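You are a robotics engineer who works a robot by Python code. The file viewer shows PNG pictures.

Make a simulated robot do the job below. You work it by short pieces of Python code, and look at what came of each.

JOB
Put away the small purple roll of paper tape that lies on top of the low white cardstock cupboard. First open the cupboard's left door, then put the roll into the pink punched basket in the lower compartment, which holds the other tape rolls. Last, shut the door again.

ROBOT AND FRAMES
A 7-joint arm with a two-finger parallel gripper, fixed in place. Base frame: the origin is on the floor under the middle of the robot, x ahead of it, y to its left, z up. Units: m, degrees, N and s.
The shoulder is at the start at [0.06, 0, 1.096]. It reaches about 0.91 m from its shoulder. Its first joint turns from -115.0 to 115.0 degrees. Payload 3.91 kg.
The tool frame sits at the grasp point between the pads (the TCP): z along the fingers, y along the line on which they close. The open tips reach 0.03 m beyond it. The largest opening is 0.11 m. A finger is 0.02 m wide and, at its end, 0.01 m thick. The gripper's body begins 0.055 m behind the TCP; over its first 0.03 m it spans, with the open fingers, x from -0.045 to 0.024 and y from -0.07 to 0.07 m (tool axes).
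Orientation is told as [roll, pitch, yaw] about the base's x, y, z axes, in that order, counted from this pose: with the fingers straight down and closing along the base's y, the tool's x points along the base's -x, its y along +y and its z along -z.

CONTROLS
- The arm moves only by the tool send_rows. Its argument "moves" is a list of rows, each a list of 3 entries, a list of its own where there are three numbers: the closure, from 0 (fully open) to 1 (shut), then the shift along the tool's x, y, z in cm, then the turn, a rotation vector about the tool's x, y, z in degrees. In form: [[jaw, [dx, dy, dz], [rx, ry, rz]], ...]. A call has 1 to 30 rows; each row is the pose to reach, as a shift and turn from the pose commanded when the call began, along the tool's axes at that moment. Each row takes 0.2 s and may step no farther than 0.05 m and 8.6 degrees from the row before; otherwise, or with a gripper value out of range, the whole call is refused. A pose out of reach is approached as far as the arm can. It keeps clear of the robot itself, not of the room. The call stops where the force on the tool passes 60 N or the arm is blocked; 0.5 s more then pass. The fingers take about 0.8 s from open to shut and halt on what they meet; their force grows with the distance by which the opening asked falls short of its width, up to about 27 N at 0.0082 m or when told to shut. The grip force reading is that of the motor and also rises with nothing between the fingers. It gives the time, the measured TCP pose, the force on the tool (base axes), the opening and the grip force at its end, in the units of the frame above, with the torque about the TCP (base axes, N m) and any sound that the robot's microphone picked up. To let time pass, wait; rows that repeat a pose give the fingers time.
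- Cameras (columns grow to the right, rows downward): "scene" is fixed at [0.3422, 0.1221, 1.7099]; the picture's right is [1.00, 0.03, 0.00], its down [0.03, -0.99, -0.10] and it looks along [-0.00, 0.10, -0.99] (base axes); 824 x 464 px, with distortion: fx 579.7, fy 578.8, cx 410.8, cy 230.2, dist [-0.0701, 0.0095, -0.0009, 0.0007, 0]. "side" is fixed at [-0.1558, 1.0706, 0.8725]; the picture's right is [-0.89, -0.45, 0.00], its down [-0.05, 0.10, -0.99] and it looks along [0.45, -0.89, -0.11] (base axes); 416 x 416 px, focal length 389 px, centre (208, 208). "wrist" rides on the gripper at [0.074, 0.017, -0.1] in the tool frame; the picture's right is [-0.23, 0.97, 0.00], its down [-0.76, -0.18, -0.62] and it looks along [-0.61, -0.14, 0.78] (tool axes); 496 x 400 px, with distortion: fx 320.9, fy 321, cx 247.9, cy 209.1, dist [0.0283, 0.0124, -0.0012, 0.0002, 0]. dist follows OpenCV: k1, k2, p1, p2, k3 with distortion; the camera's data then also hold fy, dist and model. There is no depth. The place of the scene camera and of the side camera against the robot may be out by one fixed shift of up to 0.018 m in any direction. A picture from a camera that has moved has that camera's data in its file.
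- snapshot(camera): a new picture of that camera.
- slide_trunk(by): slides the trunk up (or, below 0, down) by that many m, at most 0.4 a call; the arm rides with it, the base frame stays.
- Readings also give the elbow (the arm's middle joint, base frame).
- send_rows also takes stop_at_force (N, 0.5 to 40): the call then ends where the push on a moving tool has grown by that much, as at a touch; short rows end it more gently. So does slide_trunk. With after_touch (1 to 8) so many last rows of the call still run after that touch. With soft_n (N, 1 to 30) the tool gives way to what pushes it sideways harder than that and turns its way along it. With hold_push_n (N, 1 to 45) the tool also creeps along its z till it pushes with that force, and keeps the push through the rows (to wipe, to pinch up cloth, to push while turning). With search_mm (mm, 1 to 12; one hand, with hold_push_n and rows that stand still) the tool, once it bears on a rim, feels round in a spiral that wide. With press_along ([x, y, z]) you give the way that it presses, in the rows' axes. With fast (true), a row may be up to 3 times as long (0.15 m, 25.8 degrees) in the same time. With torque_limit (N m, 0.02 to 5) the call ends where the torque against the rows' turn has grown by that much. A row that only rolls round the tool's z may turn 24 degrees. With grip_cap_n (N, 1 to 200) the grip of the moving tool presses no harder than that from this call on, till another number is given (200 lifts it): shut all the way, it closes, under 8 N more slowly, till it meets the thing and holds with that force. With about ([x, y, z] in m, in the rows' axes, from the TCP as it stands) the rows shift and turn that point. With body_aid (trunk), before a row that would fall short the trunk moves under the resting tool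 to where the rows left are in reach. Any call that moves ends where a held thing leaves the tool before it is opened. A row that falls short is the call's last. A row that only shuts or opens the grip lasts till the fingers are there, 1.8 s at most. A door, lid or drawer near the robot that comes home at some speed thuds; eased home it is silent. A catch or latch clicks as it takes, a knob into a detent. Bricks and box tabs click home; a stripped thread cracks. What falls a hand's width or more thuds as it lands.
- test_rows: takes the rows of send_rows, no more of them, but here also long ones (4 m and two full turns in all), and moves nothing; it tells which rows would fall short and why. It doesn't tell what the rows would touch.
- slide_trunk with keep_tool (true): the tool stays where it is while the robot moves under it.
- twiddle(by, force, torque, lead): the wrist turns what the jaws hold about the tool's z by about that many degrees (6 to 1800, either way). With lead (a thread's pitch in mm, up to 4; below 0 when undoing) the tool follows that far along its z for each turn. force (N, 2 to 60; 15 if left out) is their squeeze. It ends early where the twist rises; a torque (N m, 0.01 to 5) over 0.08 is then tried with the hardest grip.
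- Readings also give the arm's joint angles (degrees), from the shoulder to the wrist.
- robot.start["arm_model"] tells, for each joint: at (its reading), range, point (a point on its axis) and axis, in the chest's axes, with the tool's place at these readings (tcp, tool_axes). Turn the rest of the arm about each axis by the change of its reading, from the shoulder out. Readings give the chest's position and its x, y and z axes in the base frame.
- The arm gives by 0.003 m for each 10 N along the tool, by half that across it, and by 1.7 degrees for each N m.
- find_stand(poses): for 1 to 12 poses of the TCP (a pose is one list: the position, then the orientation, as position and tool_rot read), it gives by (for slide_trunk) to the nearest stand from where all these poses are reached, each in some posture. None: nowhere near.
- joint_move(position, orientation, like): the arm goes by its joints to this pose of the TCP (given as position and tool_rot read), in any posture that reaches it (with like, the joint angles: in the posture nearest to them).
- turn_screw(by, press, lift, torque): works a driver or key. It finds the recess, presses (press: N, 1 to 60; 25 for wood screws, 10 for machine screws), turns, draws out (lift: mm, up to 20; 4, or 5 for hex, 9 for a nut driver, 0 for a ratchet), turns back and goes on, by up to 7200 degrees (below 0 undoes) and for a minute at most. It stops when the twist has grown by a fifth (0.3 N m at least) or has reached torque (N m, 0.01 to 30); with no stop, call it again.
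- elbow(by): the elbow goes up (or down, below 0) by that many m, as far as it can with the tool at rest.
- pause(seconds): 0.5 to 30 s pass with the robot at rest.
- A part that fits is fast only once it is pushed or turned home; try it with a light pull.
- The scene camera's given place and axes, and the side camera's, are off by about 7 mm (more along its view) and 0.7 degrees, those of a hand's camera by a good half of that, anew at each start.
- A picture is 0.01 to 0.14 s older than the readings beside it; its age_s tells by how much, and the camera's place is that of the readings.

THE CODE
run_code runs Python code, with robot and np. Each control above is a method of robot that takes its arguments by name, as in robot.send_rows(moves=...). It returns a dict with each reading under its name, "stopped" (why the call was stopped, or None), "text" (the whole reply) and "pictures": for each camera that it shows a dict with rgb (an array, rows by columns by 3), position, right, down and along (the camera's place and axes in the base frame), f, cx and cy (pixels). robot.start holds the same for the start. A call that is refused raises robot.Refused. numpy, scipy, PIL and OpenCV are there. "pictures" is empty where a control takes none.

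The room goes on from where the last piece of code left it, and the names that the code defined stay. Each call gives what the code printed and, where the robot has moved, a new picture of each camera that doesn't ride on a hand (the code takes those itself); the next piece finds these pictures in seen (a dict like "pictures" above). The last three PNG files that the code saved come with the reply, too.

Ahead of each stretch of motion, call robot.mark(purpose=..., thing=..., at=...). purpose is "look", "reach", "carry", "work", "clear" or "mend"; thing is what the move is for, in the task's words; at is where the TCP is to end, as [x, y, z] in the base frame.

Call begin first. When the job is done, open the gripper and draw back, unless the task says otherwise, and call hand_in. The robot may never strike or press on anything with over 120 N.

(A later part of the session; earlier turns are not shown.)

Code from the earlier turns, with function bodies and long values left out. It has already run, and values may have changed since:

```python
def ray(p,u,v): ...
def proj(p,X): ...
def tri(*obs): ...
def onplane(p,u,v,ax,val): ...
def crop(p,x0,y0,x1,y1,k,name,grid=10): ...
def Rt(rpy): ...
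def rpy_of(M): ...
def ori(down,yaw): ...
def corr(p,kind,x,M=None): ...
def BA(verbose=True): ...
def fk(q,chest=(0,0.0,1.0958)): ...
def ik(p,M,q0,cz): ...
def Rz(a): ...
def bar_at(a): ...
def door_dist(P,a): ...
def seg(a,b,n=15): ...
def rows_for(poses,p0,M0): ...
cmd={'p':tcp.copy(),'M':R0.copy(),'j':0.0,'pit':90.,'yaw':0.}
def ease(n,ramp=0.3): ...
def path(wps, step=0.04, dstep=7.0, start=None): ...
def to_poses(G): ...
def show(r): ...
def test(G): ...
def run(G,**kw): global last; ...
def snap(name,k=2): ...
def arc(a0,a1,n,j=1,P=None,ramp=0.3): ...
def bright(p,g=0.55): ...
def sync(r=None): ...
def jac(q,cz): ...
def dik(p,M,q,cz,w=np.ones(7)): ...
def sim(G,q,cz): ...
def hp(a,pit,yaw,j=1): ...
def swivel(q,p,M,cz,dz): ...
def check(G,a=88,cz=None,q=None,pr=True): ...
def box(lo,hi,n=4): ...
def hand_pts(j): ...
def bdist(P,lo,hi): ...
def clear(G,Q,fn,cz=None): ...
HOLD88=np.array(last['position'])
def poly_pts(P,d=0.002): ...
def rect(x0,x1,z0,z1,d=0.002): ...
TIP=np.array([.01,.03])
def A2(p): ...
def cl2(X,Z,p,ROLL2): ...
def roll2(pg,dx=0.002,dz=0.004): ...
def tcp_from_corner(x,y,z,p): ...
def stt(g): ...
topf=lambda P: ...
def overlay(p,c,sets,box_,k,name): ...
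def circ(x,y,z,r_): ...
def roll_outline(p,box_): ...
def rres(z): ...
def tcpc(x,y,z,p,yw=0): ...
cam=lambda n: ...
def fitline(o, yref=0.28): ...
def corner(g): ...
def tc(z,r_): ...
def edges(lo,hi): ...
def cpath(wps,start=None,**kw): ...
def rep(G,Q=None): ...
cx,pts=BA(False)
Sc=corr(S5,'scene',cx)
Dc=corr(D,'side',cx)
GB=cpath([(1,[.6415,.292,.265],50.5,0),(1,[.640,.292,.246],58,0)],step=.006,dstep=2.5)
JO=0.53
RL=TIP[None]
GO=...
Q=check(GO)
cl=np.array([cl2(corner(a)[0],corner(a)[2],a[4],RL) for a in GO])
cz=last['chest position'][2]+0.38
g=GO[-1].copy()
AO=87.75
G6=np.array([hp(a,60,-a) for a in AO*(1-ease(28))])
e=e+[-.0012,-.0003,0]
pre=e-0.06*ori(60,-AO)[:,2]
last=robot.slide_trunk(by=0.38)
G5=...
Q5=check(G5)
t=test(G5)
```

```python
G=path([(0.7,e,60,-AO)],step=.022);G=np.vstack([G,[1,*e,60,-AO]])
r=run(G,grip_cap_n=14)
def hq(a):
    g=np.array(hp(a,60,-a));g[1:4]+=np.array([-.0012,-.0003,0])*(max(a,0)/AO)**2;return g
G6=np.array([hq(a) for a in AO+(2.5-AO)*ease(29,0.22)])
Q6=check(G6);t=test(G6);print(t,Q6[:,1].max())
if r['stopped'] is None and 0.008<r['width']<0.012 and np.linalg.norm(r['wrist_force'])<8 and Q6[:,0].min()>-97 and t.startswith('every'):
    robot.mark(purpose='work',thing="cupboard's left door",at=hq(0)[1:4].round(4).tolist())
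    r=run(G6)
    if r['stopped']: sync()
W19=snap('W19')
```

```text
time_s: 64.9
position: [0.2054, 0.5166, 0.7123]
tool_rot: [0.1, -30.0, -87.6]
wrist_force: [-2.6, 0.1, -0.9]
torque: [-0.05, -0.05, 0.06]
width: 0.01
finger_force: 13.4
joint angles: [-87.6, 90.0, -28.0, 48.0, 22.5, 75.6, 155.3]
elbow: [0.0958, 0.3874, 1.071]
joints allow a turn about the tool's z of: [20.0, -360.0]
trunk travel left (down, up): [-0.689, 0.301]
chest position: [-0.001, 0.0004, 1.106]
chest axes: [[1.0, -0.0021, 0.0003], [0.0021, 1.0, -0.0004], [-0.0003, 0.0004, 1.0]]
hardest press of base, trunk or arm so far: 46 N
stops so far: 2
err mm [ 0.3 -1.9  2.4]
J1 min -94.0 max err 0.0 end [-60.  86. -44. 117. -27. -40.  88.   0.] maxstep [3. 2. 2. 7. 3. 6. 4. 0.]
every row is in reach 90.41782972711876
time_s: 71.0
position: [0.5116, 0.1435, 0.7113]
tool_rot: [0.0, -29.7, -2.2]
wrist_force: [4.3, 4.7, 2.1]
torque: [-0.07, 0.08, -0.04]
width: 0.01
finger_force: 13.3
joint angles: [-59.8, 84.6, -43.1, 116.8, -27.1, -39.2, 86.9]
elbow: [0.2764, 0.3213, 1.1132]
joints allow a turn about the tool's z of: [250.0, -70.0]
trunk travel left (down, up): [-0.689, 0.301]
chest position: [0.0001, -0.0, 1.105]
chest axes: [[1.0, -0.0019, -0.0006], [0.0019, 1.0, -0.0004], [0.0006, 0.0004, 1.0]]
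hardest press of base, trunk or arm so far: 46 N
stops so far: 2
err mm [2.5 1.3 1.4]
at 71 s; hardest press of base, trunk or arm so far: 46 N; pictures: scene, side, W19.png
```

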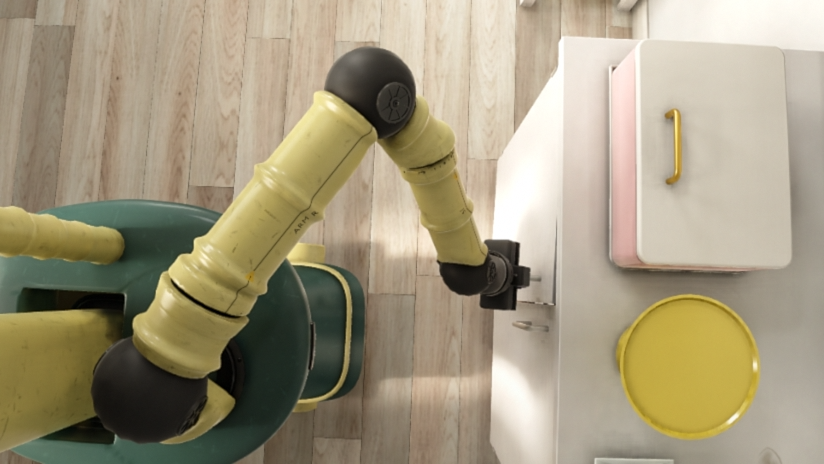

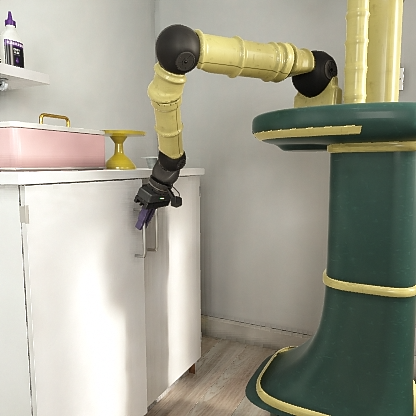

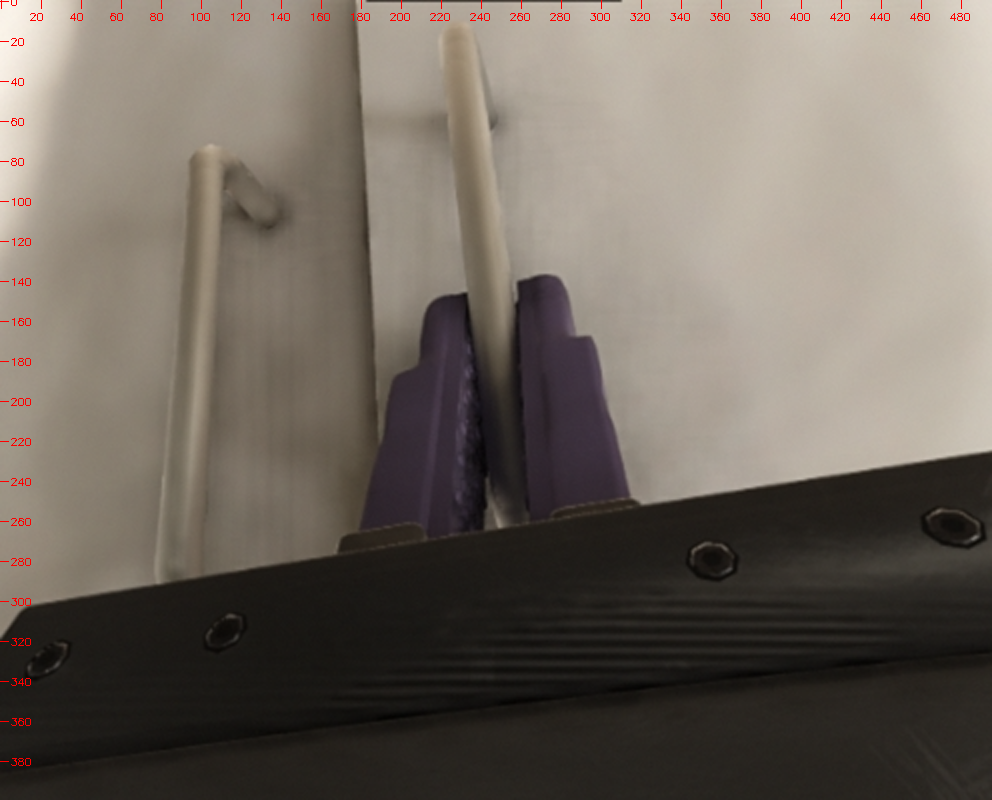

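```python
G=np.array([hq(a) for a in (2.0,1.4,0.8,0.35,0.0,-0.3)]);G[:,2]+=0.0007;G[:,3]+=0.0007
r=run(G,stop_at_force=10)
if r['stopped']: sync()
W20=snap('W20')
Sn=robot.snapshot(camera='scene')['pictures']['scene'];crop(Sn,490,255,600,345,10,'a.png')
```

```text
time_s: 73.1
position: [0.5249, 0.1425, 0.7124]
tool_rot: [0.0, -29.7, 0.3]
wrist_force: [0.3, 0.4, 1.0]
torque: [0.01, 0.06, 0.05]
width: 0.01
finger_force: 13.3
joint angles: [-58.1, 85.2, -44.3, 114.9, -29.5, -40.3, 86.4]
elbow: [0.2883, 0.3197, 1.1106]
joints allow a turn about the tool's z of: [260.0, -60.0]
trunk travel left (down, up): [-0.69, 0.3]
chest position: [-0.0004, -0.0003, 1.1047]
chest axes: [[1.0, 0.0012, -0.0001], [-0.0012, 1.0, -0.0001], [0.0001, 0.0001, 1.0]]
heard: click
hardest press of base, trunk or arm so far: 46 N
stops so far: 2
stopped in row 6: the force on the tool changed by as much as was asked; the commanded pose now lies on the row's line, as far along as the tool got
err mm [-1.5  1.8  1.8]
at 73 s; hardest press of base, trunk or arm so far: 46 N; pictures: scene, side, W20.png, a.png
```

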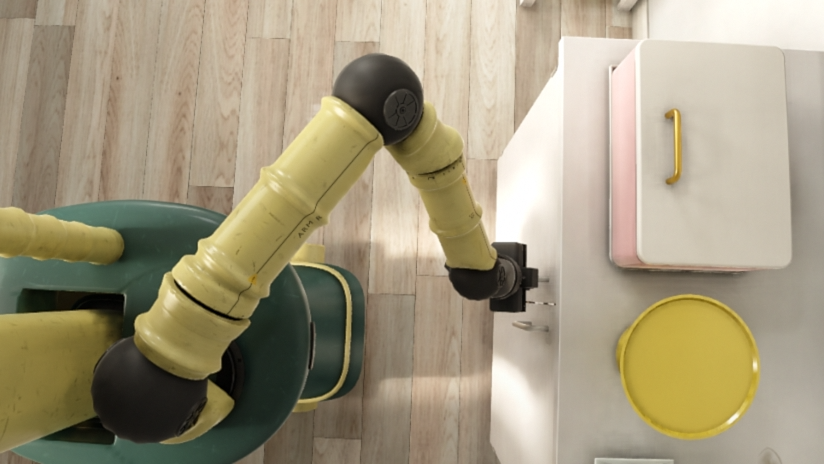

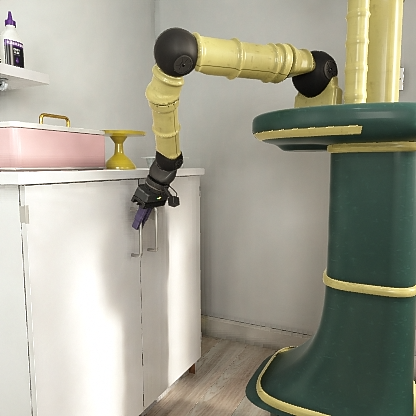

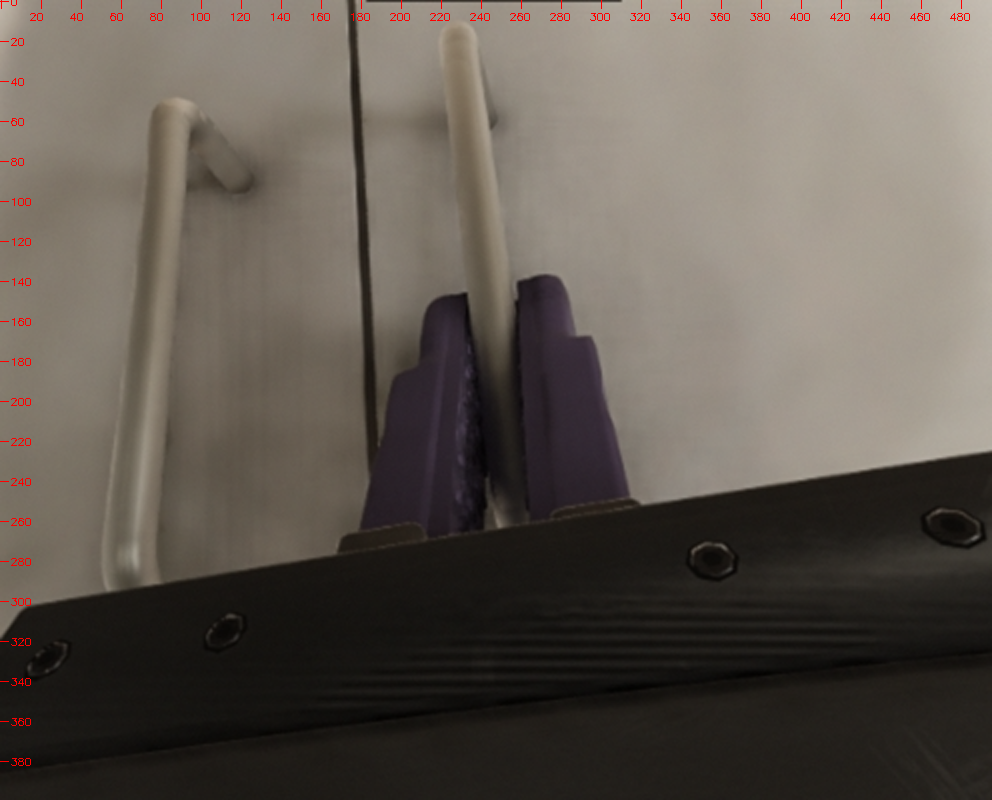

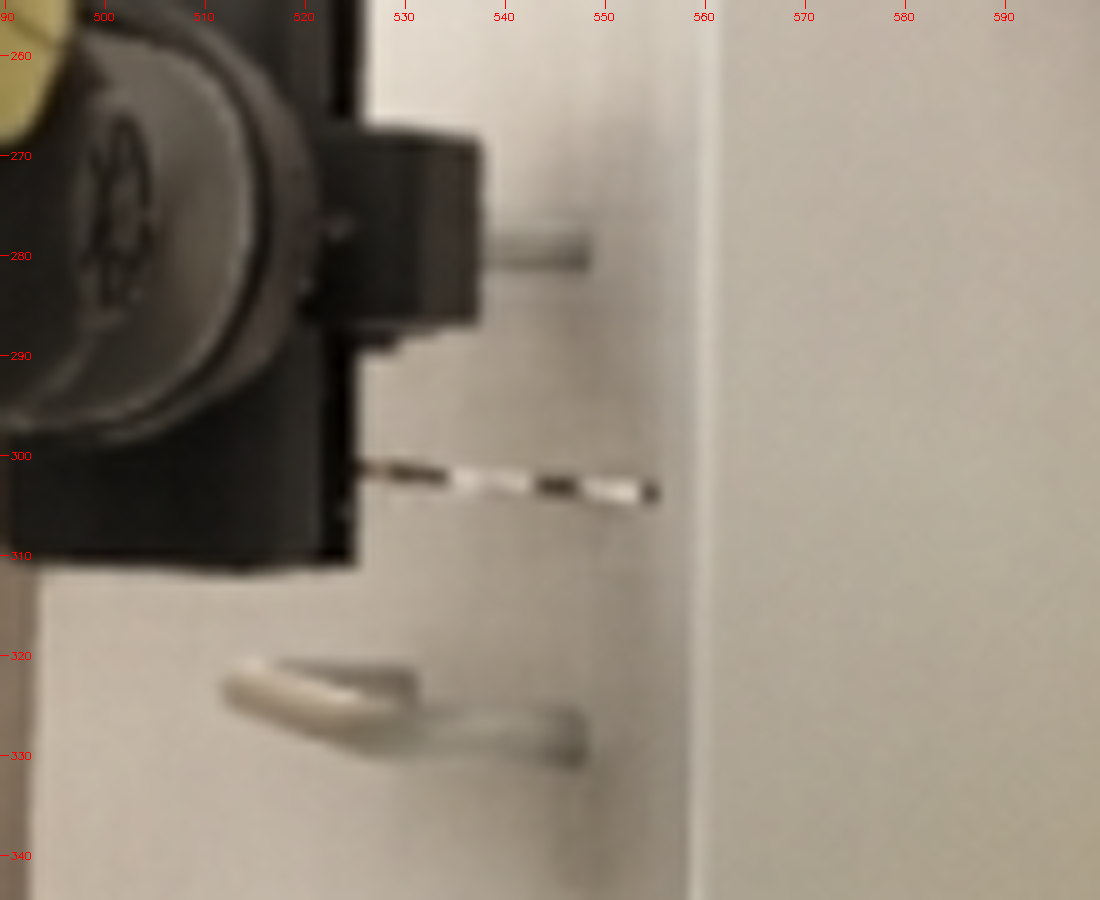

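```python
g=np.array([0.68,*cmd['p'],cmd['pit'],cmd['yaw']])
G=np.vstack([g,path([(0.55,cmd['p']+[-.035,0,.045],62,0),(0,[0.425,0.155,0.86],72,0)],start=stt(g),step=.03)])
Q=check(G);t=test(G);print(t,clear(G,Q,topf).min(0).round(3))
plat=lambda P:np.hypot(np.maximum(0,np.hypot(P[:,0],P[:,1])-.23),np.maximum(0,np.maximum(.9-P[:,2],P[:,2]-1.0))).min()
cp=clear(G,Q,plat).min(0);print(cp.round(3))
if Q[:,0].min()>-92 and t.startswith('every') and cp.min()>0.03:
    robot.mark(purpose='clear',thing="cupboard's left door",at=G[-1,1:4].round(4).tolist())
    r=run(G)
    Sn=robot.snapshot(camera='scene')['pictures']['scene'];crop(Sn,490,255,600,345,10,'a.png')
    W21=snap('W21')
    overlay(W21,cam('W21'),[(seg(pts['Ltc'],pts['Lbc'],30),(255,0,0)),(seg(pts['Ltc'],pts['Ltb'],8),(255,0,0))],(0,0,496,400),2,'W21.png')
```

```text
J1 min -63.0 max err 0.0 end [-62.  53. -43. 135. -56. -27.  93.   0.] maxstep [1. 6. 1. 4. 6. 4. 3. 0.]
every row is in reach [0.004 0.016 0.119 0.053 0.093 0.299]
[0.178 0.148 0.097 0.125 0.125 0.053]
time_s: 75.8
position: [0.4233, 0.1537, 0.8595]
tool_rot: [0.2, -18.4, 0.0]
wrist_force: [0.4, -0.2, -0.9]
torque: [0.01, 0.03, 0.01]
width: 0.1099
finger_force: 0.0
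joint angles: [-62.2, 53.5, -43.4, 135.9, -54.5, -28.0, 91.9]
elbow: [0.2349, 0.2795, 1.3133]
joints allow a turn about the tool's z of: [250.0, -300.0]
trunk travel left (down, up): [-0.69, 0.3]
chest position: [0.0001, -0.0004, 1.1052]
chest axes: [[1.0, 0.0002, -0.0002], [-0.0002, 1.0, 0.0], [0.0002, 0.0, 1.0]]
hardest press of base, trunk or arm so far: 46 N
stops so far: 2
err mm [-1.7 -1.3 -0.5]
at 76 s; hardest press of base, trunk or arm so far: 46 N; pictures: scene, side, a.png, W21.png
```

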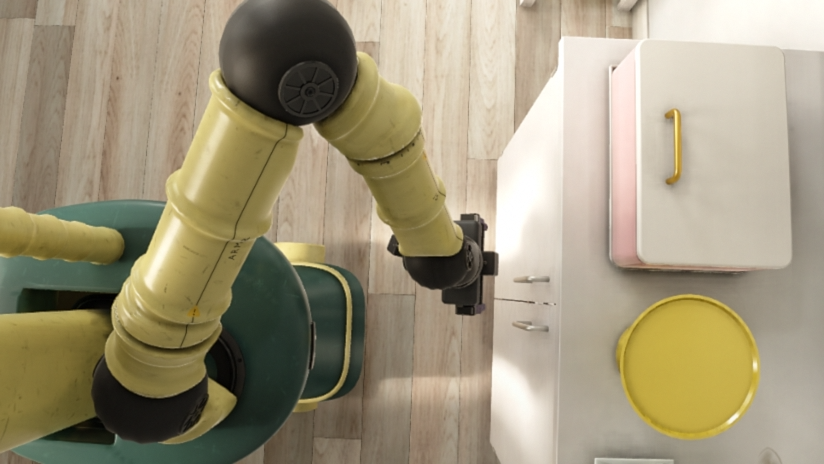

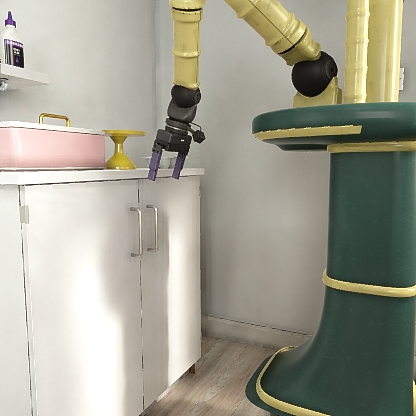

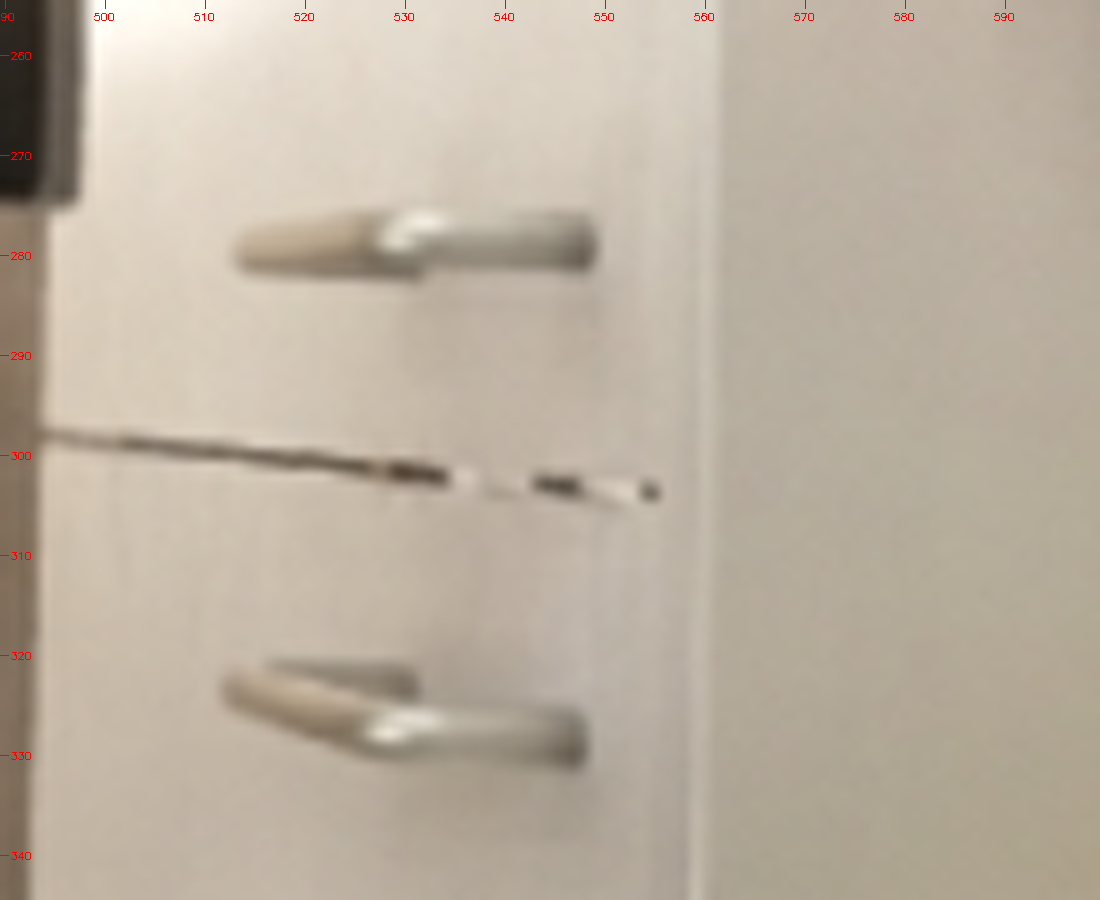

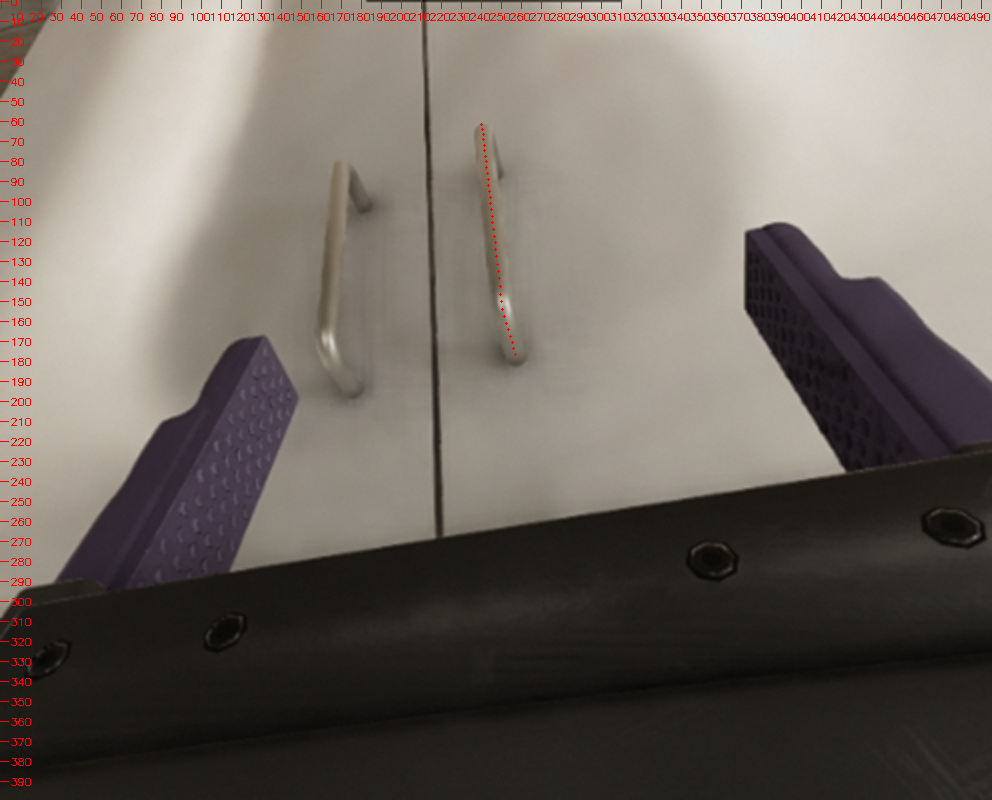

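Request:
hand_in()

```text
Handed in.
```

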